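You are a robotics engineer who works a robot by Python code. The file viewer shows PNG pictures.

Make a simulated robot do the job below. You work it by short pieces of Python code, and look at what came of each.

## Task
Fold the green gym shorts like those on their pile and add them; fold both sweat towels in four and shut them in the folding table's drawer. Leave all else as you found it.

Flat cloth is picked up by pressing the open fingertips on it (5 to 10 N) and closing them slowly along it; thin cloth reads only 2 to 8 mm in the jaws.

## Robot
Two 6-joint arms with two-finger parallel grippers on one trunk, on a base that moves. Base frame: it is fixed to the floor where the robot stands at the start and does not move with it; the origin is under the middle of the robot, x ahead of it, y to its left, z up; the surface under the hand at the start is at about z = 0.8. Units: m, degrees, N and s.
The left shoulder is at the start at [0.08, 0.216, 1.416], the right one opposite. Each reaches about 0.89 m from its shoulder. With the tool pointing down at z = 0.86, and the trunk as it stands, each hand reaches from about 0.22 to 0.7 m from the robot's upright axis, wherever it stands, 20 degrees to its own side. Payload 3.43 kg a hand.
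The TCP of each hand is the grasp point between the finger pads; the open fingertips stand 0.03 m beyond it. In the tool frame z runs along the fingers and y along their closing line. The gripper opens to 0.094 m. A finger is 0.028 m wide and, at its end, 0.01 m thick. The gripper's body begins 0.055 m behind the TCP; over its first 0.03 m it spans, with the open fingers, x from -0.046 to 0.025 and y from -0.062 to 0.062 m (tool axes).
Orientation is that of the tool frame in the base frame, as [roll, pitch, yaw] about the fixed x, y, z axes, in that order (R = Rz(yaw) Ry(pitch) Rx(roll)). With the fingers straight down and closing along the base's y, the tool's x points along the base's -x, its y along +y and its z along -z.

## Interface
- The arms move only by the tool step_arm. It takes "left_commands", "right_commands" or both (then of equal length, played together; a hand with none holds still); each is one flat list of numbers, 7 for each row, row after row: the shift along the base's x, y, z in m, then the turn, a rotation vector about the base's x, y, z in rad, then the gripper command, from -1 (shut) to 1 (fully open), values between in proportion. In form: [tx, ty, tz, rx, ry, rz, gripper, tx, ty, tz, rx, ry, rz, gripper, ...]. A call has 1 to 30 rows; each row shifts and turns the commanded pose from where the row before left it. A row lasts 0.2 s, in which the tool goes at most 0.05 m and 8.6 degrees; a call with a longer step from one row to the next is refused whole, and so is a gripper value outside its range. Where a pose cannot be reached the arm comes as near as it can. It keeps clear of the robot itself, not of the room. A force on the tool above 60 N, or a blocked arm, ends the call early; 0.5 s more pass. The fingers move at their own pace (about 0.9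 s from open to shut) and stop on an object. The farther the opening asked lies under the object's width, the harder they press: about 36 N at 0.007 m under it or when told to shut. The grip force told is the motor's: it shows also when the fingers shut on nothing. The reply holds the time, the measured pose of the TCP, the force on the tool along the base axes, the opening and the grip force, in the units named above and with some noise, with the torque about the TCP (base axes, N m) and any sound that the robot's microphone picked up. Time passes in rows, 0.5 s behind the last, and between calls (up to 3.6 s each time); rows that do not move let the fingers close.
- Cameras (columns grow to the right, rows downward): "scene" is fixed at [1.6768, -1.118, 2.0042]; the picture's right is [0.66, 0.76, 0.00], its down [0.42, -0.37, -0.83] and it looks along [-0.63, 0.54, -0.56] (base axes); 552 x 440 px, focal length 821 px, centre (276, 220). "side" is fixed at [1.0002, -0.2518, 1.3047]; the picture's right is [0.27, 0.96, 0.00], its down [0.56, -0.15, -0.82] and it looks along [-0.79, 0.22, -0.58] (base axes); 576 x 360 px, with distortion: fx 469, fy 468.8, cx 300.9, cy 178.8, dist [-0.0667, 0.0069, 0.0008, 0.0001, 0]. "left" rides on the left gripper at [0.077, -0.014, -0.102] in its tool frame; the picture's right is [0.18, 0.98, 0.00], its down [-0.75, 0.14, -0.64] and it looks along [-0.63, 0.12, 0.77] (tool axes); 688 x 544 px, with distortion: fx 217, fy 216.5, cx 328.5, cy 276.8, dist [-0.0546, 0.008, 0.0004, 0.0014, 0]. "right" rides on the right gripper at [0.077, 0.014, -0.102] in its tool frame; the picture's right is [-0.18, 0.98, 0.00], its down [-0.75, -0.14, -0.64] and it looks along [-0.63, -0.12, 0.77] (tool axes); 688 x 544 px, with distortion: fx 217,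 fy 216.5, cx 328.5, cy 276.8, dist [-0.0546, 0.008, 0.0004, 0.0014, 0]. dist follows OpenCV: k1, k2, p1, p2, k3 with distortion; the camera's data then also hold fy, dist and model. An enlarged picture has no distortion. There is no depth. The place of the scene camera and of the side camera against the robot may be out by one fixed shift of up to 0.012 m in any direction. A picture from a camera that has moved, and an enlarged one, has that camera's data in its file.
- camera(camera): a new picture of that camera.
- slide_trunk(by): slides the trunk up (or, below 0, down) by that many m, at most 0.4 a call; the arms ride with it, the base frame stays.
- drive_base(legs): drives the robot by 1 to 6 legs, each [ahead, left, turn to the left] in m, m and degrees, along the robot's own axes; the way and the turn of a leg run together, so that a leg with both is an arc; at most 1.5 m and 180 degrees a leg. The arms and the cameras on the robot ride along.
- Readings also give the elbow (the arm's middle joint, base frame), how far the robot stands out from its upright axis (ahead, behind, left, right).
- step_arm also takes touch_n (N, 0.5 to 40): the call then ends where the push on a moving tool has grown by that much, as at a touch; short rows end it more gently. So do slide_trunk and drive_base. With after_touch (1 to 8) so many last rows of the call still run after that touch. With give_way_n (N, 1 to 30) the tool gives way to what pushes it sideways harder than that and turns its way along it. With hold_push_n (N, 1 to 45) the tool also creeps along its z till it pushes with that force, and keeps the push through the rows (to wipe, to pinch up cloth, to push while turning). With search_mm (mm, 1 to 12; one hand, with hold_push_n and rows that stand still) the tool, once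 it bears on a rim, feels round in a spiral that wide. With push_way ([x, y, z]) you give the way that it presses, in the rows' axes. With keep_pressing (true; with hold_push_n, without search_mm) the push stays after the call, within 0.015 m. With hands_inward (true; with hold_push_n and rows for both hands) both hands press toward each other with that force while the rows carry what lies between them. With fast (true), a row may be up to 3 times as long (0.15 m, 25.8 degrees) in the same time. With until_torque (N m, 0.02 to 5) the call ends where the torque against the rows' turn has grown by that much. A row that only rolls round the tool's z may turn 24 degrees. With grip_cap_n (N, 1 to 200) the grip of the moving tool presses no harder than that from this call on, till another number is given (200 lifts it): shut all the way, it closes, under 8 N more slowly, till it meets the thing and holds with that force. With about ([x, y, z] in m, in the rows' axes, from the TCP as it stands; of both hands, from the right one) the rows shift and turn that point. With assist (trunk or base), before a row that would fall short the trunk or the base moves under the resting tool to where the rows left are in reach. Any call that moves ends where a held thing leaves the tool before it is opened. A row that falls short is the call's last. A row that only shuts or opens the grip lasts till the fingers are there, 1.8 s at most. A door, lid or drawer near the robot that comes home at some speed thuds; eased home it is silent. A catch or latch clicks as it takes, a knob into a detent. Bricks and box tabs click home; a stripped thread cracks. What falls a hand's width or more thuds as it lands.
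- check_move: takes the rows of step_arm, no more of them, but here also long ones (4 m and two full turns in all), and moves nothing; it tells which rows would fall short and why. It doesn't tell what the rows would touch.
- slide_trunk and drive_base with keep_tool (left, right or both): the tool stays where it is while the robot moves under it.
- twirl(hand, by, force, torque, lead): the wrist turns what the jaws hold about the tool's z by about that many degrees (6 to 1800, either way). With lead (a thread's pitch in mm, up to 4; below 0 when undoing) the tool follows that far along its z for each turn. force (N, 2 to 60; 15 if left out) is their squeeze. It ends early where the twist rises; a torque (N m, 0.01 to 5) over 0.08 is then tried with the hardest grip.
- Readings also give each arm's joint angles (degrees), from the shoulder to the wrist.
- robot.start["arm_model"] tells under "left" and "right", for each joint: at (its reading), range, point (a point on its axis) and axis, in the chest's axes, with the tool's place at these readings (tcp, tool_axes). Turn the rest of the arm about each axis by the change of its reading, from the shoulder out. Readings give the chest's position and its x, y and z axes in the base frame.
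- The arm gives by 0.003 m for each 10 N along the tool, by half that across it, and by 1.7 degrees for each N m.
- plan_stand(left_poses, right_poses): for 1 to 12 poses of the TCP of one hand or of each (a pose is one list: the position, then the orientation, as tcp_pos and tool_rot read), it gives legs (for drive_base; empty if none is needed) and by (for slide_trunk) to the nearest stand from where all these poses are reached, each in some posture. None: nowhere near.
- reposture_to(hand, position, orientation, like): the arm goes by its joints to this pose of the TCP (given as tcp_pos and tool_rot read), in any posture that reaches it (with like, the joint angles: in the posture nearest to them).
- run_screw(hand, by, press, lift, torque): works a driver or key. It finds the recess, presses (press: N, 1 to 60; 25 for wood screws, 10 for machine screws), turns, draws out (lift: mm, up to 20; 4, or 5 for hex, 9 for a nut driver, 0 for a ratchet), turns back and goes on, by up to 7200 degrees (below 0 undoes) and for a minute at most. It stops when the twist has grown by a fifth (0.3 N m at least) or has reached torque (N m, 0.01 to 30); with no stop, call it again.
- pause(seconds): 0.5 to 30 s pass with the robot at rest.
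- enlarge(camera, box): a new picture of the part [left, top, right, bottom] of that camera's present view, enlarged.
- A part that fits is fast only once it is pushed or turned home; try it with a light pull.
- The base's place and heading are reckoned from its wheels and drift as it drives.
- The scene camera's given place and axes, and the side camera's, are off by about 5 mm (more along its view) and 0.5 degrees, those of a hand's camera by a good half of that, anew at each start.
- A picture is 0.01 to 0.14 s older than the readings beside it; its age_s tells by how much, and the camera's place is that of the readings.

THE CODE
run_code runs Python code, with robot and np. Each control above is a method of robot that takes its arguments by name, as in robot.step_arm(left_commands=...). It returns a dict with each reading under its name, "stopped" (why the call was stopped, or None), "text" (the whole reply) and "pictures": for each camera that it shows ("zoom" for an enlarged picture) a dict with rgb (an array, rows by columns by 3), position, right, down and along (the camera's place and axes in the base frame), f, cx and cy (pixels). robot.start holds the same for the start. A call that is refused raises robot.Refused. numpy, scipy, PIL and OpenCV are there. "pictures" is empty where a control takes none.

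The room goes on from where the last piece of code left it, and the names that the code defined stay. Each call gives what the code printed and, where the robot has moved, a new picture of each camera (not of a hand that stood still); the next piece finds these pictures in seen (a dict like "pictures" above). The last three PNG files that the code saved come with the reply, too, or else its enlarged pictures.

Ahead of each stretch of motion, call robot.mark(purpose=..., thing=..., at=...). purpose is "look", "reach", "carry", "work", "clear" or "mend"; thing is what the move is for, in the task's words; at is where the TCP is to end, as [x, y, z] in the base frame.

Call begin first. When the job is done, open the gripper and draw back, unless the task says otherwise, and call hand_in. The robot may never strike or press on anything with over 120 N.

Request:
begin()

```text
The code runs in /workdir/runs/start0.
time: 0.0
left_tcp_pos: [0.4439, 0.1231, 0.9459]
left_tool_rot: [180.0, 0.0, -179.9]
left_wrist_force: [0.0, 0.0, 0.0]
left_wrist_torque: [0.0, 0.0, 0.0]
left_gripper_width: 0.094
left_finger_force: 0.1
left_joint angles: [-14.3, 5.2, 0.0, 108.4, 0.0, -113.6, 14.4]
left_elbow: [0.147, 0.199, 1.058]
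right_tcp_pos: [0.5595, -0.2938, 0.9704]
right_tool_rot: [-180.0, 0.0, -180.0]
right_wrist_force: [0.0, 0.0, 0.0]
right_wrist_torque: [0.0, 0.0, 0.0]
right_gripper_width: 0.094
right_finger_force: 0.0
right_joint angles: [9.3, 23.0, 0.0, 87.9, 0.0, -111.0, -9.3]
right_elbow: [0.254, -0.244, 1.097]
trunk travel left (down, up): [-0.747, 0.093]
robot x, y, heading: [-0.0017, -0.0014, -0.1]
stands out: [0.61, 0.33, 0.3, 0.36]
chest position: [0.0003, 0.0, 1.4155]
chest axes: [[1.0, 0.0, -0.0002], [0.0, 1.0, 0.0], [0.0002, 0.0, 1.0]]
at 0 s; pictures: scene, right, left, side
```

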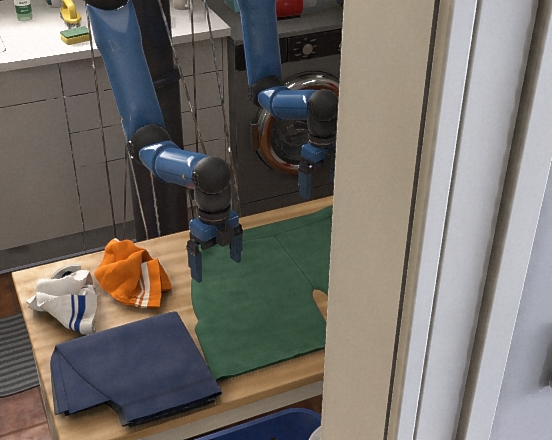

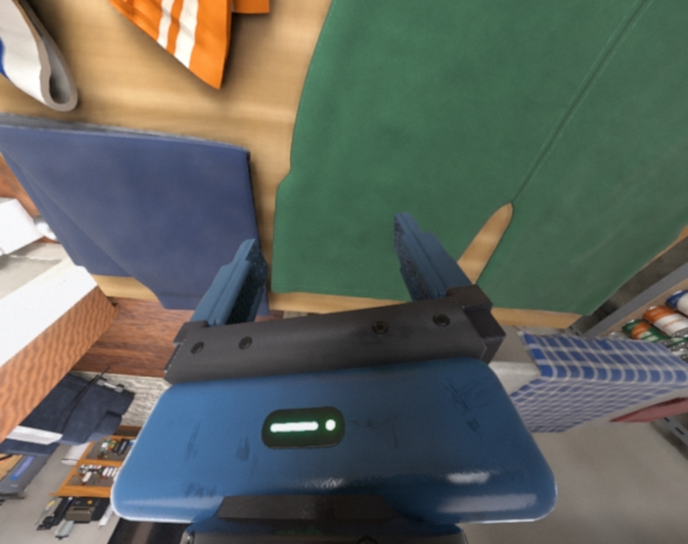

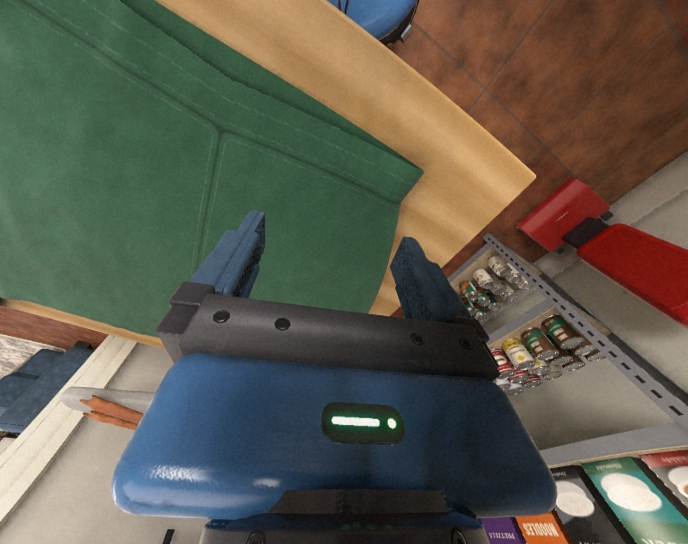

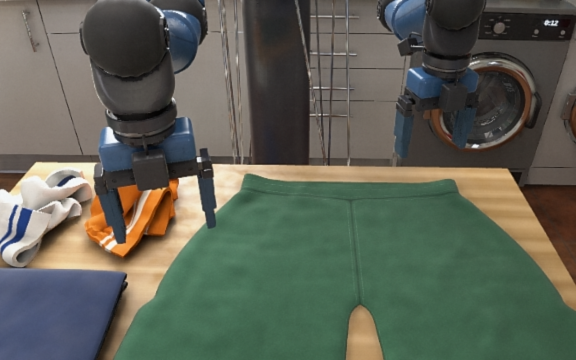

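```python
from PIL import Image
import cv2, json
print(robot.start.keys())
for k,v in robot.start['pictures'].items():
    print(k,{a:(b if a!='rgb' else b.shape) for a,b in v.items()})
print(robot.start['arm_model'])
r=robot.enlarge(camera='scene',box=[0,200,340,440])
Image.fromarray(r['pictures']['zoom']['rgb']).save('a.png')
print({a:(b if a!='rgb' else b.shape) for a,b in r['pictures']['zoom'].items()})
r=robot.enlarge(camera='scene',box=[30,290,240,440])
Image.fromarray(r['pictures']['zoom']['rgb']).save('b.png')
r=robot.enlarge(camera='scene',box=[10,220,190,350])
Image.fromarray(r['pictures']['zoom']['rgb']).save('c.png')
```

```text
dict_keys(['stopped', 'text', 'time', 'left_tcp_pos', 'left_tool_rot', 'left_wrist_force', 'left_wrist_torque', 'left_gripper_width', 'left_finger_force', 'left_joint angles', 'left_elbow', 'right_tcp_pos', 'right_tool_rot', 'right_wrist_force', 'right_wrist_torque', 'right_gripper_width', 'right_finger_force', 'right_joint angles', 'right_elbow', 'trunk travel left (down, up)', 'robot x, y, heading', 'stands out', 'chest position', 'chest axes', 'pictures', 'arm_model'])
scene {'position': array([ 1.6768, -1.118 ,  2.0042]), 'right': array([0.6553, 0.7553, 0.    ]), 'down': array([ 0.4228, -0.3668, -0.8287]), 'along': array([-0.6259,  0.5431, -0.5597]), 'f': 821.1, 'cx': 276.0, 'cy': 220.0, 'age_s': 0.044, 'rgb': (440, 552, 3)}
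right {'position': array([ 0.4825, -0.2798,  1.0726]), 'right': array([ 1.829e-01,  9.832e-01, -8.000e-04]), 'down': array([ 0.7544, -0.1398,  0.6413]), 'along': array([ 0.6304, -0.1179, -0.7673]), 'f': 217.0, 'cx': 328.5, 'cy': 276.8, 'fy': 216.5, 'dist': array([-0.0546,  0.008 ,  0.0004,  0.0014,  0.    ]), 'model': 'radial', 'age_s': 0.019, 'rgb': (544, 688, 3)}
left {'position': array([0.3673, 0.1095, 1.0469]), 'right': array([-1.867e-01,  9.824e-01, -8.000e-04]), 'down': array([0.7533, 0.1438, 0.6417]), 'along': array([ 0.6306,  0.1192, -0.767 ]), 'f': 217.0, 'cx': 328.5, 'cy': 276.8, 'fy': 216.5, 'dist': array([-0.0546,  0.008 ,  0.0004,  0.0014,  0.    ]), 'model': 'radial', 'age_s': 0.027, 'rgb': (544, 688, 3)}
side {'position': array([ 1.0002, -0.2518,  1.3047]), 'right': array([0.2652, 0.9642, 0.    ]), 'down': array([ 0.5554, -0.1528, -0.8174]), 'along': array([-0.7881,  0.2168, -0.5761]), 'f': 469.0, 'cx': 300.9, 'cy': 178.8, 'fy': 468.8, 'dist': array([-0.0667,  0.0069,  0.0008,  0.0001,  0.    ]), 'model': 'radial', 'age_s': 0.036, 'rgb': (360, 576, 3)}
{'left': {'at': [-14.26, 5.15, 0.0, 108.44, 0.0, -113.57, 14.36], 'range': [[-107.0, 107.0], [-66.0, 124.0], [0.0, 0.0], [2.0, 147.0], [-164.0, 164.0], [-115.0, 115.0], [-172.0, 172.0]], 'point': [[0.0797, 0.2157, 0.1021], [0.0797, 0.2157, 0.0002], [0.0892, 0.2133, -0.1081], [0.147, 0.1986, -0.3574], [0.2516, 0.172, -0.3506], [0.4434, 0.1232, -0.2642], [0.4434, 0.1232, -0.3342]], 'axis': [[-0.0002, 0.0, 1.0], [-0.2463, -0.9692, 0.0], [0.0, 0.0, 0.0], [-0.2463, -0.9692, 0.0], [-0.8881, 0.2257, -0.4004], [-0.2463, -0.9692, 0.0], [-0.0005, 0.0002, 1.0]], 'slides': [False, False, False, False, False, False, False], 'tcp': [0.4435, 0.1232, -0.4692], 'tool_axes': [[-1.0, -0.0018, -0.0005], [-0.0018, 1.0, -0.0002],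 [0.0005, -0.0002, -1.0]]}, 'right': {'at': [9.26, 23.04, 0.0, 87.92, 0.0, -110.99, -9.28], 'range': [[-107.0, 107.0], [-66.0, 124.0], [0.0, 0.0], [2.0, 147.0], [-164.0, 164.0], [-115.0, 115.0], [-172.0, 172.0]], 'point': [[0.0797, -0.2156, 0.1021], [0.0797, -0.2156, 0.0002], [0.1217, -0.2224, -0.0998], [0.2534, -0.2439, -0.3188], [0.3601, -0.2613, -0.317], [0.5591, -0.2938, -0.2397], [0.5591, -0.2938, -0.3097]], 'axis': [[0.0002, 0.0, -1.0], [-0.161, -0.987, 0.0], [0.0, 0.0, 0.0], [-0.161, -0.987, 0.0], [0.9216, -0.1503, 0.358], [-0.161, -0.987, 0.0], [-0.0003, 0.0001, -1.0]], 'slides': [False, False, False, False, False, False, False], 'tcp': [0.559, -0.2938, -0.4447], 'tool_axes': [[-1.0, -0.0003, 0.0003], [-0.0003, 1.0, 0.0001], [-0.0003, 0.0001, -1.0]]}}
{'position': array([ 1.6768, -1.118 ,  2.0042]), 'right': array([0.6553, 0.7553, 0.    ]), 'down': array([ 0.4228, -0.3668, -0.8287]), 'along': array([-0.6259,  0.5431, -0.5597]), 'f': 1333.0, 'cx': 448.1, 'cy': 82.8, 'age_s': 0.044, 'rgb': (440, 552, 3)}
at 0 s; pictures: a.png, b.png, c.png
```

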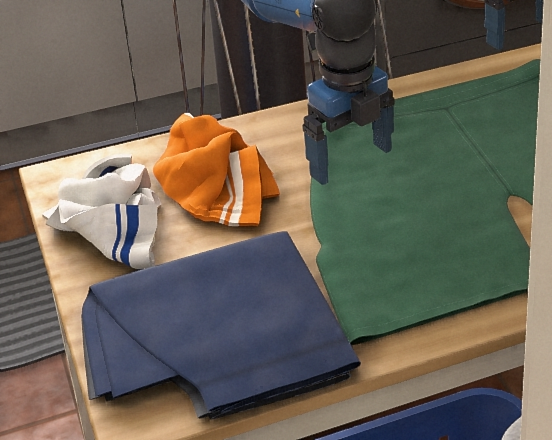

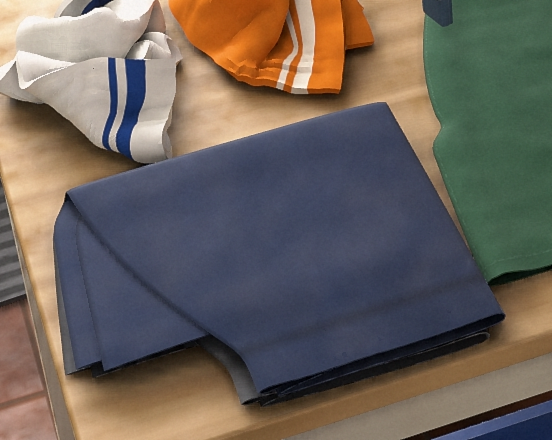

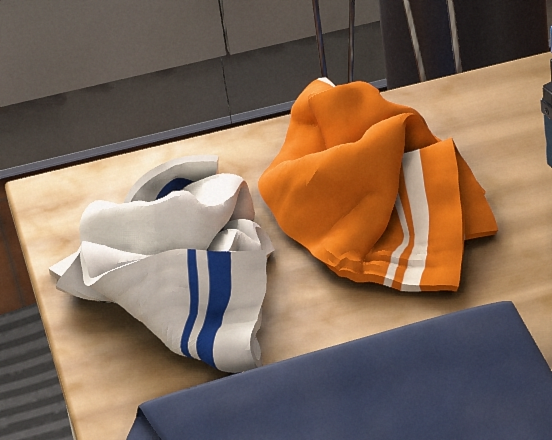

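```python
def proj(c,P):
    P=np.asarray(P,float); d=P-c['position']
    x=d@c['right']; y=d@c['down']; z=d@c['along']
    zz=np.where(z>1e-3,z,np.nan)
    a=x/zz;b=y/zz
    if 'dist' in c and c['dist'] is not None:
        k1,k2,p1,p2,k3=c['dist']; r2=a*a+b*b
        s=1+k1*r2+k2*r2**2+k3*r2**3
        a,b=a*s+2*p1*a*b+p2*(r2+2*a*a), b*s+p1*(r2+2*b*b)+2*p2*a*b
    return np.stack([c['cx']+c['f']*a, c['cy']+c.get('fy',c['f'])*b],-1)
def ray(c,u,v):
    a=(u-c['cx'])/c['f']; b=(v-c['cy'])/c.get('fy',c['f'])
    if 'dist' in c and c['dist'] is not None:
        K=np.array([[c['f'],0,c['cx']],[0,c.get('fy',c['f']),c['cy']],[0,0,1]])
        q=cv2.undistortPointsIter(np.array([[[u,v]]],float),K,np.array(c['dist'],float),None,None,(3,100,1e-9))[0,0]
        a,b=q
    d=a*c['right']+b*c['down']+c['along']
    return d/np.linalg.norm(d)
def onz(c,u,v,z=0.8):
    d=ray(c,u,v); t=(z-c['position'][2])/d[2]
    return c['position']+t*d
def tri(obs):
    A=np.zeros((3,3));b=np.zeros(3)
    for c,u,v in obs:
        d=ray(c,u,v);M=np.eye(3)-np.outer(d,d);A+=M;b+=M@c['position']
    p=np.linalg.solve(A,b)
    return p,[float(np.linalg.norm(np.cross(p-c['position'],ray(c,u,v)))) for c,u,v in obs]
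def ortho(c,z=0.8,xr=(0.15,0.95),yr=(-0.8,0.45),res=0.00125,grid=0.1):
    # robot's view: up=+x, left=+y
    xs=np.arange(xr[1],xr[0],-res); ys=np.arange(yr[1],yr[0],-res)
    Y,X=np.meshgrid(ys,xs)
    P=np.stack([X,Y,np.full_like(X,z)],-1)
    uv=proj(c,P); uv=np.nan_to_num(uv,nan=-10).astype(np.float32)
    im=cv2.remap(c['rgb'],uv[...,0],uv[...,1],cv2.INTER_CUBIC)
    im=np.ascontiguousarray(im)
    if grid:
        ov=im.copy()
        for x in np.arange(np.ceil(xr[0]/grid)*grid,xr[1],grid):
            v=int(round((xr[1]-x)/res)); cv2.line(ov,(0,v),(im.shape[1],v),(255,255,0),1)
        for y in np.arange(np.ceil(yr[0]/grid)*grid,yr[1],grid):
            u=int(round((yr[1]-y)/res)); cv2.line(ov,(u,0),(u,im.shape[0]),(255,255,0),1)
        im=cv2.addWeighted(ov,0.35,im,0.65,0)
        for x in np.arange(np.ceil(xr[0]/grid)*grid,xr[1],grid):
            v=int(round((xr[1]-x)/res)); cv2.putText(im,'%.2f'%x,(2,v-2),0,0.4,(255,255,255),1)
        for y in np.arange(np.ceil(yr[0]/grid)*grid,yr[1],grid):
            u=int(round((yr[1]-y)/res)); cv2.putText(im,'%.2f'%y,(u+2,12),0,0.4,(255,255,255),1)
    return im
def sv(im,n): Image.fromarray(im).save(n)
S0=robot.start['pictures']
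sv(ortho(S0['scene']),'a.png'); sv(ortho(S0['side']),'b.png')
a=ortho(S0['left']);b=ortho(S0['right'])
m=a.copy(); m[:,420:]=b[:,420:]
sv(m,'c.png')
```

```text
at 0 s; pictures: a.png, b.png, c.png
```

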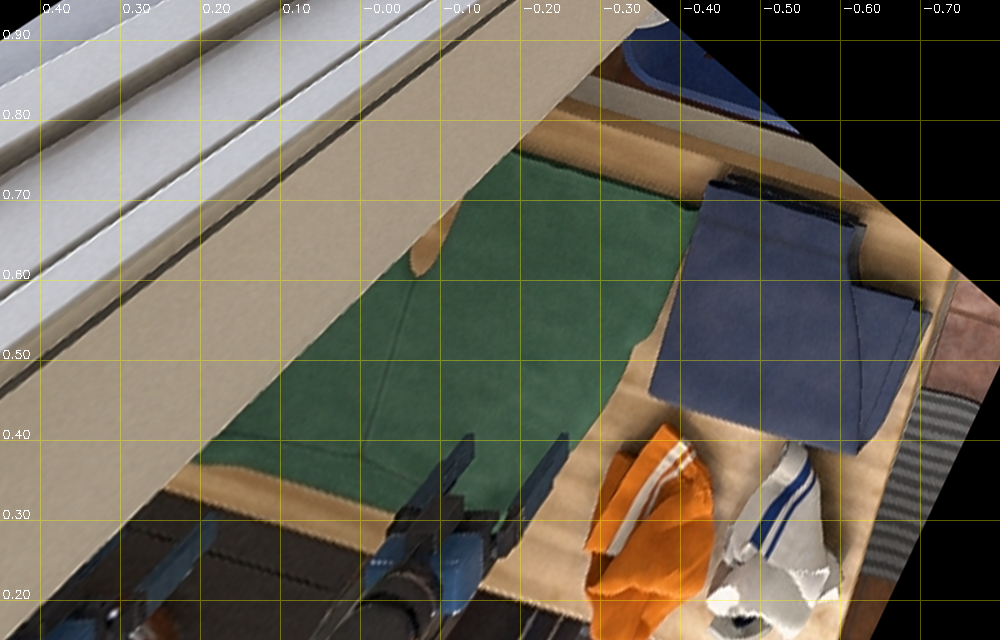

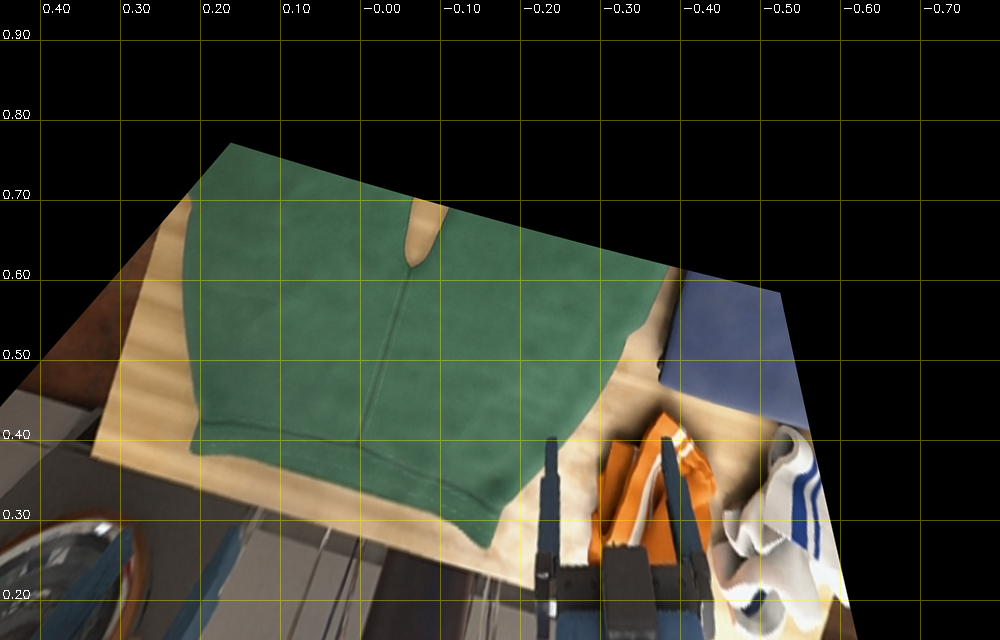

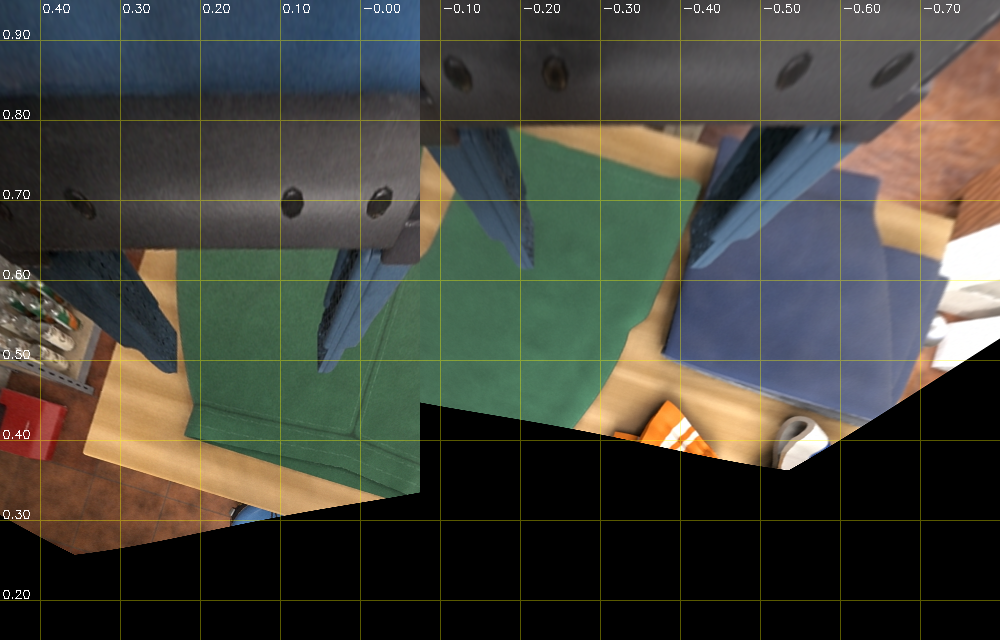

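```python
def zoom(cam,box,name=None):
    z=robot.enlarge(camera=cam,box=box)['pictures']['zoom']
    if name: sv(z['rgb'],name)
    return z
z1=zoom('left',[250,0,560,250],'a.png')
z2=zoom('side',[380,130,576,260],'b.png')
z3=zoom('right',[0,60,330,330],'c.png')
```

```text
at 0 s; pictures: a.png, b.png, c.png
```

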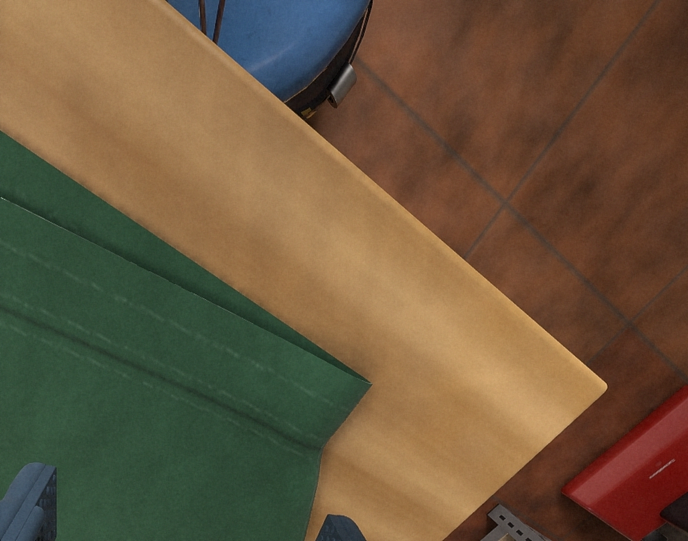

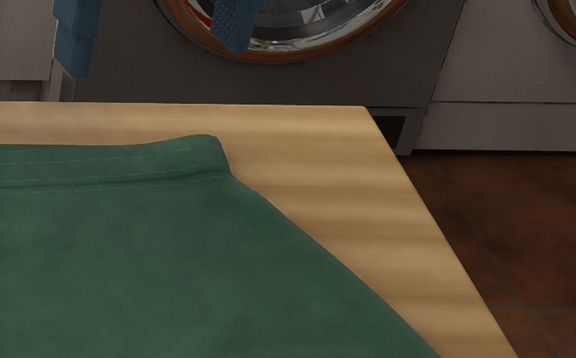

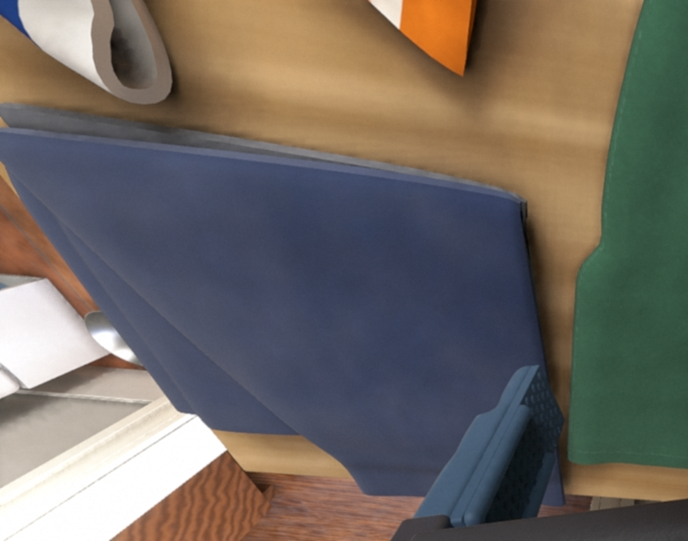

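```python
print('corner',tri([(z1,607,386),(z2,365,107)]))
print('waist L',tri([(z1,371,383),(z2,218,138)]))
print('crotch',tri([(S0['right'],511,204),(S0['side'],361,305)]),tri([(S0['right'],511,204),(S0['scene'],316,290)]))
zb=zoom('scene',[30,290,240,440])
print('pile NL',tri([(z3,521,203),(zb,386,102)]), tri([(S0['side'],127,273),(zb,386,102)]))
print('pile NR',tri([(z3,0,140),(zb,67,193)]))
print('orange tip',tri([(S0['right'],220,89),(S0['scene'],159,307)]))
for z in (0.79,0.8,0.81):
    print(z,onz(z1,607,386,z),onz(z2,365,107,z),onz(z1,160,0,z),onz(S0['side'],36,163,z),onz(S0['scene'],12,273,z))
```

```text
corner (array([0.38279565, 0.34012036, 0.80146906]), [0.0035275525523367234, 0.003527552552336627])
waist L (array([0.40235334, 0.21043209, 0.81116885]), [0.004886509542085747, 0.00488650954208583])
crotch (array([ 0.62363308, -0.0657875 ,  0.80614016]), [0.0013690724714503283, 0.0013690724714502849]) (array([ 0.61955366, -0.07583693,  0.81159307]), [0.003153475592086031, 0.0031534755920861056])
pile NL (array([ 0.5009513 , -0.37370941,  0.83184244]), [0.008497341392398083, 0.008497341392397943]) (array([ 0.48072368, -0.36901146,  0.81298944]), [0.004269136952822091, 0.004269136952821964])
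pile NR (array([ 0.4244234 , -0.62929978,  0.82423569]), [0.009944542897169745, 0.009944542897169796])
orange tip (array([ 0.4456243 , -0.38449695,  0.81330771]), [0.009062249130522075, 0.009062249130522])
0.79 [0.38410857 0.3559808  0.79      ] [0.37136135 0.34812906 0.79      ] [0.30262883 0.08914264 0.79      ] [ 0.09758877 -0.56624369  0.79      ] [ 0.07427431 -0.57033437  0.79      ]
0.8 [0.38345429 0.34638637 0.8       ] [0.38357893 0.33647316 0.8       ] [0.3051462  0.08993506 0.8       ] [ 0.11512542 -0.56013443  0.8       ] [ 0.08747251 -0.57484488  0.8       ]
0.81 [0.3828     0.33679195 0.81      ] [0.3957965  0.32481726 0.81      ] [0.30766357 0.09072749 0.81      ] [ 0.13266207 -0.55402517  0.81      ] [ 0.10067071 -0.57935538  0.81      ]
at 0 s; pictures: 008_zoom.png
```

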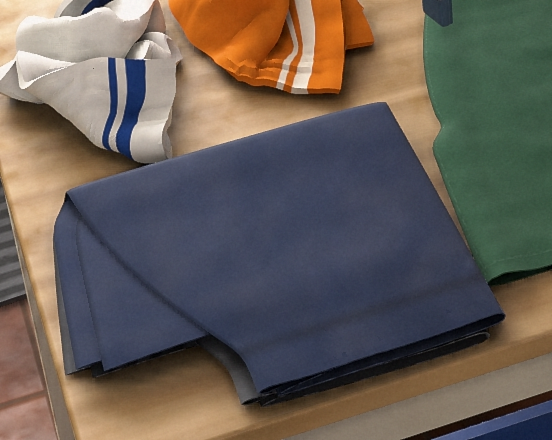

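```python
import time
from scipy.spatial.transform import Rotation as Rot
TH=np.radians(-16.8)
RT=Rot.from_euler('z',TH).as_matrix()   # table -> base
def T2B(p): return RT@np.array(p,float)
def B2T(p): return RT.T@np.array(p,float)
def camT(c):
    d=dict(c)
    for k in ('position','right','down','along'): d[k]=RT.T@c[k]
    return d
def orthoT(c,z=0.8,ur=(0.2,0.92),vr=(-0.62,0.52),res=0.00114,grid=0.1):
    return ortho(camT(c),z,ur,vr,res,grid)
sv(orthoT(S0['scene'],0.805),'a.png'); sv(orthoT(S0['side'],0.805),'b.png'); sv(orthoT(S0['right'],0.805),'c.png')
print(robot.start['text'])
```

```text
time: 0.0
left_tcp_pos: [0.4439, 0.1231, 0.9459]
left_tool_rot: [180.0, 0.0, -179.9]
left_wrist_force: [0.0, 0.0, 0.0]
left_wrist_torque: [0.0, 0.0, 0.0]
left_gripper_width: 0.094
left_finger_force: 0.1
left_joint angles: [-14.3, 5.2, 0.0, 108.4, 0.0, -113.6, 14.4]
left_elbow: [0.147, 0.199, 1.058]
right_tcp_pos: [0.5595, -0.2938, 0.9704]
right_tool_rot: [-180.0, 0.0, -180.0]
right_wrist_force: [0.0, 0.0, 0.0]
right_wrist_torque: [0.0, 0.0, 0.0]
right_gripper_width: 0.094
right_finger_force: 0.0
right_joint angles: [9.3, 23.0, 0.0, 87.9, 0.0, -111.0, -9.3]
right_elbow: [0.254, -0.244, 1.097]
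trunk travel left (down, up): [-0.747, 0.093]
robot x, y, heading: [-0.0017, -0.0014, -0.1]
stands out: [0.61, 0.33, 0.3, 0.36]
chest position: [0.0003, 0.0, 1.4155]
chest axes: [[1.0, 0.0, -0.0002], [0.0, 1.0, 0.0], [0.0002, 0.0, 1.0]]
at 0 s; pictures: a.png, b.png, c.png
```

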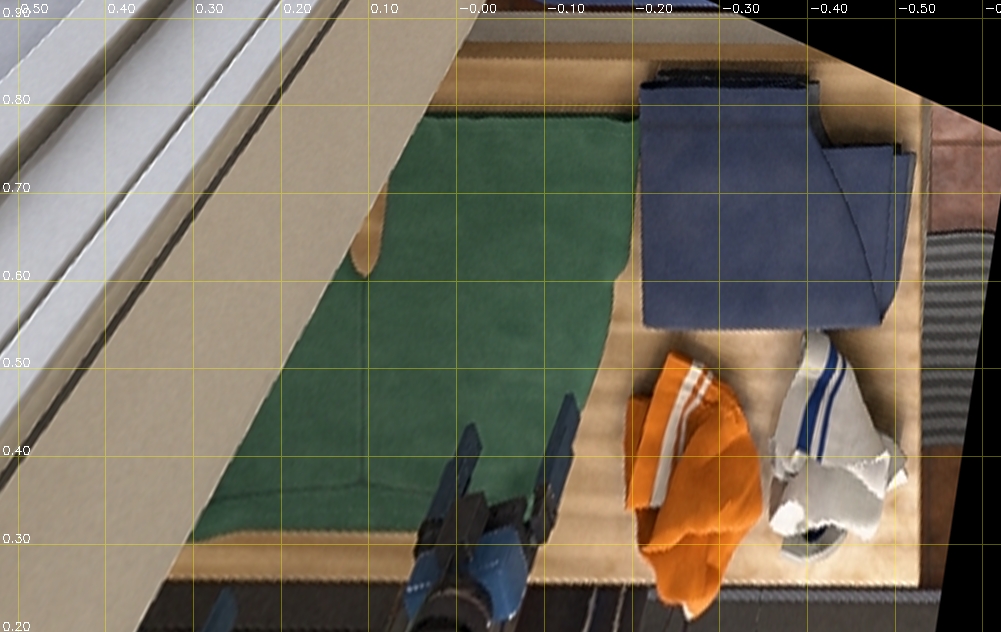

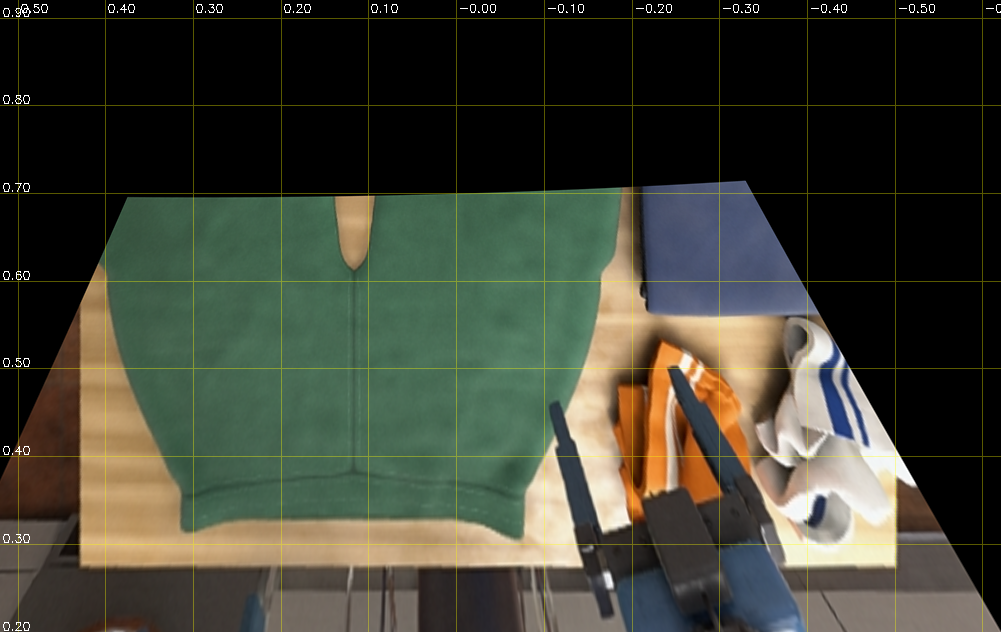

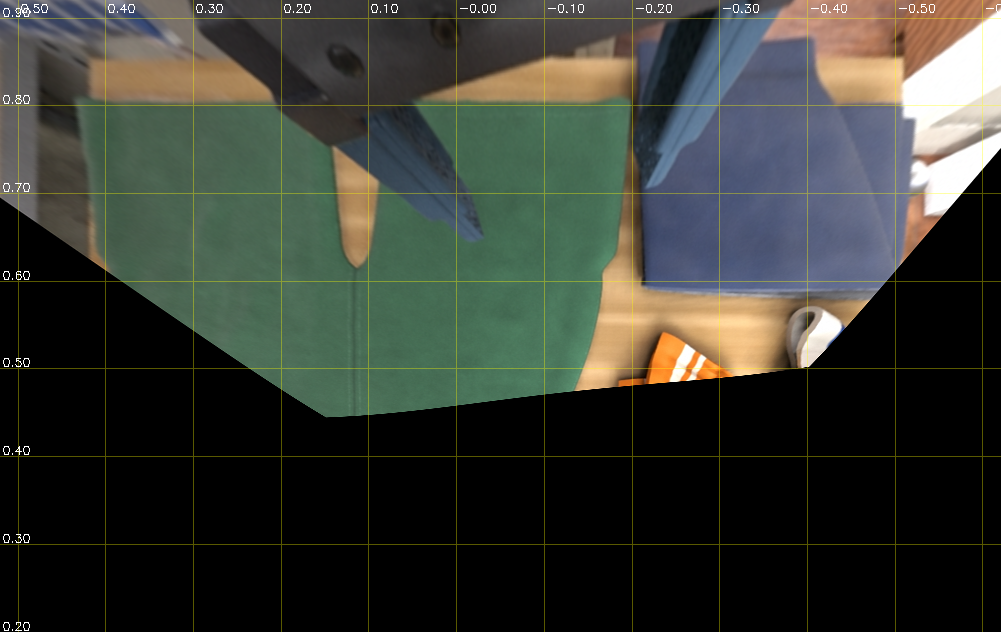

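```python
for z in (0.0,0.15,0.3):
    print(z,[np.round(onz(z1,u,v,z),3) for u,v in [(372,0),(355,60),(310,115)]])
for cam,pts in (('side',[(248,100),(308,100),(250,160),(308,160)]),('scene',[(135,230),(188,225)])):
    for u,v in pts:
        d=ray(S0[cam],u,v);c=S0[cam]['position']; n=np.array([-d[1],d[0]]);n/=np.linalg.norm(n)
        print(cam,u,v,'normal',n.round(3),'offset',(n@c[:2]).round(3))
z4=zoom('scene',[40,0,340,260],'a.png')
z5=zoom('left',[380,130,688,500],'b.png')
z6=zoom('scene',[30,340,340,440],'c.png')
```

```text
0.0 [array([0.045, 0.336, 0.   ]), array([0.102, 0.336, 0.   ]), array([0.17 , 0.289, 0.   ])]
0.15 [array([0.091, 0.303, 0.15 ]), array([0.14 , 0.304, 0.15 ]), array([0.198, 0.263, 0.15 ])]
0.3 [array([0.137, 0.271, 0.3  ]), array([0.178, 0.271, 0.3  ]), array([0.227, 0.237, 0.3  ])]
side 248 100 normal [-0.145 -0.989] offset 0.104
side 308 100 normal [-0.281 -0.96 ] offset -0.04
side 250 160 normal [-0.139 -0.99 ] offset 0.11
side 308 160 normal [-0.283 -0.959] offset -0.041
scene 135 230 normal [-0.487 -0.873] offset 0.16
scene 188 225 normal [-0.553 -0.833] offset 0.005
at 0 s; pictures: a.png, b.png, c.png
```

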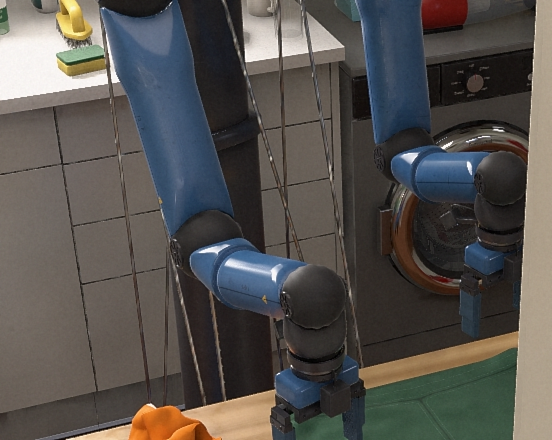

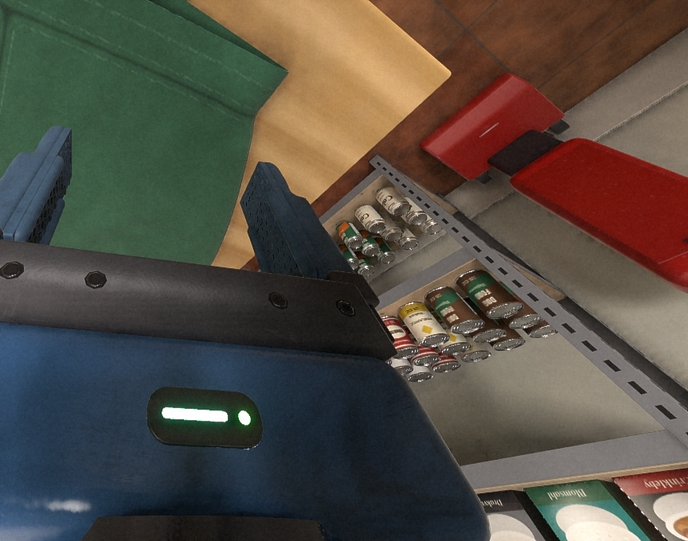

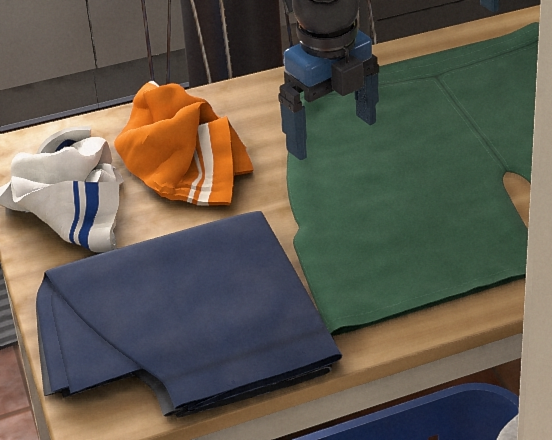

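```python
print('shelf leg',B2T(onz(S0['left'],487,236,0)).round(2),'vac',B2T(onz(S0['left'],520,228,0.03)).round(2),B2T(onz(S0['left'],577,178,0.03)).round(2))
print('cabinet foot',B2T(onz(S0['side'],100,170,0)).round(2),B2T(onz(S0['side'],540,186,0)).round(2))
AM=robot.start['arm_model']
def fk(hand,q):
    m=AM[hand]; R=np.eye(3); t=np.zeros(3); pts=[]
    for i in range(7):
        p=np.array(m['point'][i]); pts.append(R@p+t)
        ax=np.array(m['axis'][i])
        if np.linalg.norm(ax)<0.5: continue
        Ri=Rot.from_rotvec(ax/np.linalg.norm(ax)*np.radians(q[i]-m['at'][i])).as_matrix()
        t=R@(p-Ri@p)+t; R=R@Ri
    return R@np.array(m['tcp'])+t, R@np.array(m['tool_axes']).T, pts
L1=0.3641;L2=0.3200;L3=0.205
def _ang(v): return np.degrees(np.arctan2(v[0],-v[1]))
m=AM['left'];P=np.array(m['point'])
h=lambda d:(np.hypot(d[0],d[1]),d[2])
UA0=_ang(h(P[3]-P[1]))-m['at'][1]; FA0=_ang(h(P[5]-P[3]))-m['at'][1]-m['at'][3]
L1=np.linalg.norm(P[3]-P[1]);L2=np.linalg.norm(P[5]-P[3])
print(UA0,FA0,L1,L2)
def ik(hand,p,R):
    # p,R in chest frame; returns joint angles, elbow, wrist or None
    s=1 if hand=='left' else -1
    sh=np.array([0.0797,0.2157*s,0.0002]); w=p-L3*R[:,2]; d=w-sh
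    r=np.hypot(d[0],d[1]); D=np.hypot(r,d[2])
    if D>L1+L2-1e-4 or D<abs(L1-L2): return None
    yaw=np.arctan2(d[1],d[0]); base=np.degrees(np.arctan2(r,-d[2]))
    a=np.degrees(np.arccos((L1*L1+D*D-L2*L2)/(2*L1*D))); b=np.degrees(np.arccos((L2*L2+D*D-L1*L1)/(2*L2*D)))
    q2=base-a-UA0; q4=base+b-FA0-q2
    e=np.array([np.cos(yaw),np.sin(yaw),0]); ez=np.array([0,0,1.])
    el=sh+L1*(np.sin(np.radians(base-a))*e-np.cos(np.radians(base-a))*ez)
    fa=np.radians(q2+q4); f=np.sin(fa)*e-np.cos(fa)*ez   # forearm roll axis
    up=np.cos(fa)*e+np.sin(fa)*ez; lf=np.cross(up,f)
    z=R[:,2]; q6=-np.degrees(np.arccos(np.clip(z@f,-1,1)))
    roll=np.arctan2(z@lf,-z@up)  # about f
    q5=-s*np.degrees(roll)
    ax=np.cos(roll)*lf+np.sin(roll)*up  # tool y at q7=0
    q7=np.degrees(np.arctan2(np.cross(ax,R[:,1])@(-z),ax@R[:,1]))*s
    return np.array([s*np.degrees(yaw),q2,0,q4,q5,q6,q7]),el,w,sh
for hand in('left','right'):
    for q in ([10,30,0,70,20,-80,40],[-30,50,0,40,-40,-60,-100]):
        p,R,_=fk(hand,q); print(hand,q,ik(hand,p,R)[0].round(1))
```

```text
shelf leg [0.43 1.26 0.  ] vac [0.3  1.35 0.03] [0.01 1.35 0.03]
cabinet foot [-0.87 -1.01  0.  ] [-0.79  1.15  0.  ]
5.838893315395762 -6.642213651421315 0.36427937081311645 0.31972544471780784
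left [10, 30, 0, 70, 20, -80, 40] [ 10.  30.   0.  70.  20. -80.  40.]
left [-30, 50, 0, 40, -40, -60, -100] [ -30.   50.    0.   40.  -40.  -60. -100.]
right [10, 30, 0, 70, 20, -80, 40] [ 10.  30.   0.  70.  20. -80.  40.]
right [-30, 50, 0, 40, -40, -60, -100] [ -30.   50.    0.   40.  -40.  -60. -100.]
at 0 s; pictures: none, as the robot has not moved
```

```python
RD=np.diag([-1.,1,-1])
def Rz(a): return Rot.from_euler('z',a,degrees=True).as_matrix()
def Rx(a): return Rot.from_euler('x',a,degrees=True).as_matrix()
def Ry(a): return Rot.from_euler('y',a,degrees=True).as_matrix()
def tool(yaw=0,fwd=0,left=0):
    # in table frame: yaw about vertical; fwd: fingers lean to the yawed forward; left: fingers lean to yawed left
    return Rz(yaw)@Rx(left)@Ry(-fwd)@RD
def segd(a,b,c,d):
    t=np.linspace(0,1,9)[:,None]; P=a+t*(b-a); e=d-c
    s=np.clip((P-c)@e/max(e@e,1e-9),0,1)[:,None]
    return np.linalg.norm(P-(c+s*e),axis=1).min()
LIM=np.array(AM['left']['range'])
def arm(hand,st,p,R):
    # st=(u0,v0,psi,h) in table frame
    Rc=Rz(st[2]); o=np.array([st[0],st[1],st[3]])
    r=ik(hand,Rc.T@(np.array(p)-o),Rc.T@R)
    if r is None: return None
    q,el,w,sh=r
    el,w,sh=[Rc@x+o for x in (el,w,sh)]
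    idx=[0,1,3,4,5,6]
    mg=np.minimum(q-LIM[:,0],LIM[:,1]-q)[idx]
    p=np.array(p)
    caps=[(sh,el,0.06),(el,w,0.052),(w,p-0.13*R[:,2],0.05),(p-0.1*R[:,2]+0.03*R[:,1],p-0.1*R[:,2]-0.03*R[:,1],0.045),(p-0.1*R[:,2],p-0.105*R[:,2]+0.08*R[:,0],0.025),(p-0.06*R[:,2],p+0.01*R[:,2],0.03)]
    return dict(q=q,el=el,w=w,mg=mg,caps=caps)
def clear(a,b):
    return min(segd(c[0],c[1],d[0],d[1])-c[2]-d[2] for c in a['caps'] for d in b['caps'])
def pose_tip(tip,R): return np.array(tip)-0.03*R[:,2]
import itertools
def ev(st,tl,Rl,tr,Rr):
    a=arm('left',st,pose_tip(tl,Rl),Rl); b=arm('right',st,pose_tip(tr,Rr),Rr)
    if a is None or b is None: return None
    return min(a['mg'].min(),b['mg'].min()),clear(a,b),min(a['el'][2],b['el'][2])
for name,tl,tr,lf in (('start',(0.765,0.39,0.805),(0.355,0.28,0.805),0),('end',(0.765,-0.135,0.815),(0.355,-0.03,0.815),35)):
  for fw in (0,10,20,30):
    res=[]
    for u0,v0,psi,hh in itertools.product((0,),np.arange(-0.3,0.36,0.05),range(-50,21,10),(1.2,1.25,1.3,1.35)):
        e=ev((u0,v0,psi,hh),tl,tool(0,fw,lf),tr,tool(0,0,lf))
        if e and e[0]>3 and e[1]>0.02: res.append((round(v0,2),psi,hh,round(e[0]),round(e[1],2),round(e[2],2)))
    print(name,fw,len(res),res[:60])
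```

```text
start 0 21 [(np.float64(0.1), -50, 1.35, 18, np.float64(0.02), np.float64(1.11)), (np.float64(0.1), -40, 1.35, 24, np.float64(0.02), np.float64(1.11)), (np.float64(0.1), -30, 1.35, 23, np.float64(0.05), np.float64(1.08)), (np.float64(0.1), -20, 1.3, 13, np.float64(0.02), np.float64(1.01)), (np.float64(0.15), -30, 1.35, 21, np.float64(0.03), np.float64(1.05)), (np.float64(0.2), -30, 1.35, 17, np.float64(0.04), np.float64(1.03)), (np.float64(0.2), -20, 1.3, 6, np.float64(0.03), np.float64(0.97)), (np.float64(0.25), -40, 1.35, 17, np.float64(0.03), np.float64(1.03)), (np.float64(0.25), -30, 1.3, 6, np.float64(0.02), np.float64(0.97)), (np.float64(0.25), -30, 1.35, 15, np.float64(0.05), np.float64(1.02)), (np.float64(0.25), -20, 1.3, 4, np.float64(0.05), np.float64(0.96)), (np.float64(0.3), -50, 1.35, 17, np.float64(0.02), np.float64(1.03)), (np.float64(0.3), -40, 1.3, 6, np.float64(0.03), np.float64(0.97)), (np.float64(0.3), -40, 1.35, 15, np.float64(0.05), np.float64(1.02)), (np.float64(0.3), -30, 1.3, 4, np.float64(0.05), np.float64(0.96)), (np.float64(0.3), -30, 1.35, 13, np.float64(0.08), np.float64(1.01)), (np.float64(0.35), -50, 1.3, 7, np.float64(0.04), np.float64(0.98)), (np.float64(0.35), -50, 1.35, 16, np.float64(0.05), np.float64(1.03)), (np.float64(0.35), -40, 1.3, 5, np.float64(0.06), np.float64(0.97)), (np.float64(0.35), -40, 1.35, 14, np.float64(0.07), np.float64(1.01)), (np.float64(0.35), -30, 1.35, 11, np.float64(0.11), np.float64(1.0))]
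start 10 13 [(np.float64(0.2), -10, 1.3, 4, np.float64(0.02), np.float64(0.96)), (np.float64(0.25), -20, 1.3, 4, np.float64(0.03), np.float64(0.96)), (np.float64(0.25), -20, 1.35, 12, np.float64(0.04), np.float64(1.01)), (np.float64(0.3), -40, 1.35, 15, np.float64(0.02), np.float64(1.02)), (np.float64(0.3), -30, 1.3, 4, np.float64(0.04), np.float64(0.96)), (np.float64(0.3), -30, 1.35, 13, np.float64(0.04), np.float64(1.01)), (np.float64(0.3), -20, 1.35, 11, np.float64(0.07), np.float64(1.0)), (np.float64(0.35), -50, 1.3, 7, np.float64(0.02), np.float64(0.98)), (np.float64(0.35), -50, 1.35, 16, np.float64(0.03), np.float64(1.03)), (np.float64(0.35), -40, 1.3, 5, np.float64(0.05), np.float64(0.97)), (np.float64(0.35), -40, 1.35, 14, np.float64(0.05), np.float64(1.01)), (np.float64(0.35), -30, 1.35, 11, np.float64(0.07), np.float64(1.0)), (np.float64(0.35), -20, 1.35, 10, np.float64(0.1), np.float64(0.99))]
start 20 13 [(np.float64(0.25), -20, 1.3, 4, np.float64(0.02), np.float64(0.96)), (np.float64(0.25), -20, 1.35, 12, np.float64(0.02), np.float64(1.01)), (np.float64(0.25), -10, 1.35, 11, np.float64(0.04), np.float64(1.0)), (np.float64(0.3), -30, 1.3, 4, np.float64(0.02), np.float64(0.96)), (np.float64(0.3), -30, 1.35, 13, np.float64(0.03), np.float64(1.01)), (np.float64(0.3), -20, 1.35, 11, np.float64(0.05), np.float64(1.0)), (np.float64(0.3), -10, 1.35, 10, np.float64(0.07), np.float64(0.99)), (np.float64(0.35), -50, 1.35, 16, np.float64(0.03), np.float64(1.02)), (np.float64(0.35), -40, 1.3, 5, np.float64(0.03), np.float64(0.97)), (np.float64(0.35), -40, 1.35, 14, np.float64(0.05), np.float64(1.01)), (np.float64(0.35), -30, 1.35, 11, np.float64(0.06), np.float64(1.0)), (np.float64(0.35), -20, 1.35, 10, np.float64(0.08), np.float64(0.99)), (np.float64(0.35), -10, 1.35, 9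, np.float64(0.1), np.float64(0.99))]
start 30 15 [(np.float64(0.2), 0, 1.35, 11, np.float64(0.02), np.float64(1.0)), (np.float64(0.25), -20, 1.35, 12, np.float64(0.02), np.float64(1.01)), (np.float64(0.25), -10, 1.35, 11, np.float64(0.04), np.float64(1.0)), (np.float64(0.25), 0, 1.35, 9, np.float64(0.05), np.float64(0.99)), (np.float64(0.3), -30, 1.3, 4, np.float64(0.02), np.float64(0.96)), (np.float64(0.3), -30, 1.35, 13, np.float64(0.04), np.float64(1.01)), (np.float64(0.3), -20, 1.35, 11, np.float64(0.05), np.float64(1.0)), (np.float64(0.3), -10, 1.35, 10, np.float64(0.06), np.float64(0.99)), (np.float64(0.3), 0, 1.35, 9, np.float64(0.08), np.float64(0.99)), (np.float64(0.35), -50, 1.35, 16, np.float64(0.03), np.float64(1.0)), (np.float64(0.35), -40, 1.3, 5, np.float64(0.03), np.float64(0.96)), (np.float64(0.35), -40, 1.35, 14, np.float64(0.05), np.float64(1.01)), (np.float64(0.35), -30, 1.35, 11, np.float64(0.07), np.float64(1.0)), (np.float64(0.35), -20, 1.35, 10, np.float64(0.08), np.float64(0.99)), (np.float64(0.35), -10, 1.35, 9, np.float64(0.09), np.float64(0.99))]
end 0 12 [(np.float64(-0.3), -50, 1.35, 21, np.float64(0.03), np.float64(1.07)), (np.float64(-0.3), -40, 1.35, 28, np.float64(0.04), np.float64(1.08)), (np.float64(-0.25), -50, 1.35, 25, np.float64(0.03), np.float64(1.07)), (np.float64(-0.25), -40, 1.35, 29, np.float64(0.05), np.float64(1.05)), (np.float64(-0.25), -30, 1.3, 25, np.float64(0.03), np.float64(0.99)), (np.float64(-0.2), -50, 1.35, 24, np.float64(0.03), np.float64(1.05)), (np.float64(-0.15), -50, 1.35, 26, np.float64(0.06), np.float64(1.04)), (np.float64(-0.15), -40, 1.3, 22, np.float64(0.04), np.float64(0.97)), (np.float64(-0.1), -50, 1.3, 17, np.float64(0.03), np.float64(0.98)), (np.float64(-0.1), -40, 1.25, 15, np.float64(0.03), np.float64(0.92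)), (np.float64(-0.05), -50, 1.25, 11, np.float64(0.03), np.float64(0.93)), (np.float64(-0.0), -50, 1.2, 3, np.float64(0.04), np.float64(0.88))]
end 10 6 [(np.float64(-0.2), -30, 1.35, 19, np.float64(0.06), np.float64(1.02)), (np.float64(-0.15), -40, 1.35, 31, np.float64(0.02), np.float64(1.02)), (np.float64(-0.15), -30, 1.3, 28, np.float64(0.02), np.float64(0.96)), (np.float64(-0.05), -50, 1.35, 20, np.float64(0.07), np.float64(1.02)), (np.float64(-0.0), -50, 1.25, 10, np.float64(0.02), np.float64(0.92)), (np.float64(-0.0), -50, 1.3, 16, np.float64(0.06), np.float64(0.97))]
end 20 4 [(np.float64(-0.05), -40, 1.35, 16, np.float64(0.07), np.float64(1.01)), (np.float64(-0.0), -50, 1.35, 24, np.float64(0.05), np.float64(1.02)), (np.float64(0.05), -50, 1.25, 6, np.float64(0.02), np.float64(0.92)), (np.float64(0.05), -50, 1.3, 13, np.float64(0.06), np.float64(0.97))]
end 30 4 [(np.float64(-0.0), -30, 1.25, 8, np.float64(0.02), np.float64(0.9)), (np.float64(0.05), -50, 1.3, 13, np.float64(0.02), np.float64(0.97)), (np.float64(0.05), -50, 1.35, 19, np.float64(0.06), np.float64(1.02)), (np.float64(0.1), -50, 1.25, 3, np.float64(0.02), np.float64(0.93))]
at 0 s; pictures: none, as the robot has not moved
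```

```python
from scipy.optimize import differential_evolution
VC=0.115
def foldpath(r0,r1,s,hk=0.8,ex=1.45):
    t=np.pi*s; c=np.cos(t); sn=np.sin(t)
    k=1/(abs(c)**ex+abs(sn)**ex)**(1/ex)
    r=r0+(r1-r0)*s
    return VC+r*c*k, 0.805+0.012*s+hk*r*sn*k
def arm2(hand,st,p,R):
    a=arm(hand,st,p,R)
    return a
def score(x,far,endlean=35,verbose=False):
    v0,psi,hh,fB0,fB1,fA0,fA1=x; st=(0.0,v0,psi,hh); worst=1e9
    for s in (0,0.25,0.5,0.75,1):
        lean=endlean*np.clip((s-0.2)/0.7,0,1)
        vb,zb=foldpath(0.275,0.26,s); va,za=foldpath(0.165,0.15,s)
        RB=tool(0,fB0+(fB1-fB0)*s,lean);RA=tool(0,fA0+(fA1-fA0)*s,lean)
        hb,ha=(('left','right') if far=='left' else ('right','left'))
        pB=pose_tip((0.765,vb,zb),RB);pA=pose_tip((0.355,va,za),RA)
        a=arm(hb,st,pB,RB);b=arm(ha,st,pA,RA)
        if a is None or b is None:
            ex=0
            for hn,p,R in((hb,pB,RB),(ha,pA,RA)):
                sh=Rz(psi)@np.array([0.08,0.216*(1 if hn=='left' else -1),0])+[0,v0,hh]
                ex=max(ex,np.linalg.norm(p-L3*R[:,2]-sh)-0.683)
            worst=min(worst,-0.1-ex);continue
        mg=min(a['mg'].min(),b['mg'].min()); c=clear(a,b)
        if verbose: print(s,a['q'].round(),b['q'].round(),round(c,3),a['el'].round(2),b['el'].round(2))
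        worst=min(worst,mg/250,c,min(a['el'][2],b['el'][2])-0.92)
    return -(worst-0.0004*(abs(fB0)+abs(fA0))-0.0002*(abs(fB1)+abs(fA1)))
for far,pr in(('left',(-75,0)),('right',(0,75))):
    r=differential_evolution(score,[(-0.15,0.3),pr,(1.2,1.5),(-10,35),(-10,35),(-25,35),(-25,35)],args=(far,),maxiter=25,popsize=8,seed=1,polish=False)
    print(far,r.x.round(2),r.fun); score(r.x,far,35,True)
```

```text
left [  0.06 -58.67   1.36   2.53  33.31  24.78  33.85] 0.01512195118345467
0 [ 87.  52.   0.  21.   1. -71. -29.] [-104.   39.    0.   42.  -19.  -64.   51.] 0.159 [0.5  0.25 1.17] [0.04 0.06 1.1 ]
0.25 [  77.   32.    0.   83.    1. -104.  -18.] [-98.  26.   0.  79. -15. -82.  39.] 0.037 [0.44 0.18 1.07] [0.   0.   1.05]
0.5 [  53.   28.    0.  102.  -17. -113.   -6.] [-84.  14.   0. 103.  -0. -85.  29.] 0.01 [0.43 0.08 1.06] [-0.03 -0.07  1.02]
0.75 [ 29.  27.   0.  84. -36. -97.  15.] [-66.   4.   0. 104.  20. -72.  15.] 0.016 [0.39 0.01 1.06] [-0.08 -0.11  1.01]
1 [ 17.  38.   0.  35. -49. -74.  45.] [-54.   2.   0.  90.  37. -60.  -3.] 0.119 [ 0.42 -0.06  1.1 ] [-0.09 -0.12  1.  ]
right [1.000e-02 5.513e+01 1.330e+00 3.253e+01 1.151e+01 3.040e+01 3.389e+01] 0.015130035145536095
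0 [  9.  54.   0.  17. -30. -51.  61.] [-43.   3.   0. 100.   6. -74. -12.] 0.151 [0.44 0.18 1.14] [-0.07  0.21  0.97]
0.25 [ 19.  35.   0.  81. -14. -91.  34.] [-54.   5.   0. 114.  -2. -87.  -2.] 0.055 [0.41 0.09 1.05] [-0.06  0.2   0.97]
0.5 [  42.   31.    0.  105.    9. -110.   21.] [-76.  11.   0. 114. -23. -97.   8.] 0.027 [0.43 0.   1.03] [-0.03  0.16  0.98]
0.75 [  68.   26.    0.   94.   31. -105.    4.] [-92.  17.   0.  93. -40. -94.  20.] 0.021 [ 0.41 -0.09  1.02] [-0.02  0.12  0.99]
1 [ 80.  33.   0.  56.  36. -93. -21.] [-100.   24.    0.   67.  -47.  -87.   35.] 0.095 [ 0.43 -0.14  1.04] [-0.    0.08  1.01]
at 0 s; pictures: none, as the robot has not moved
```

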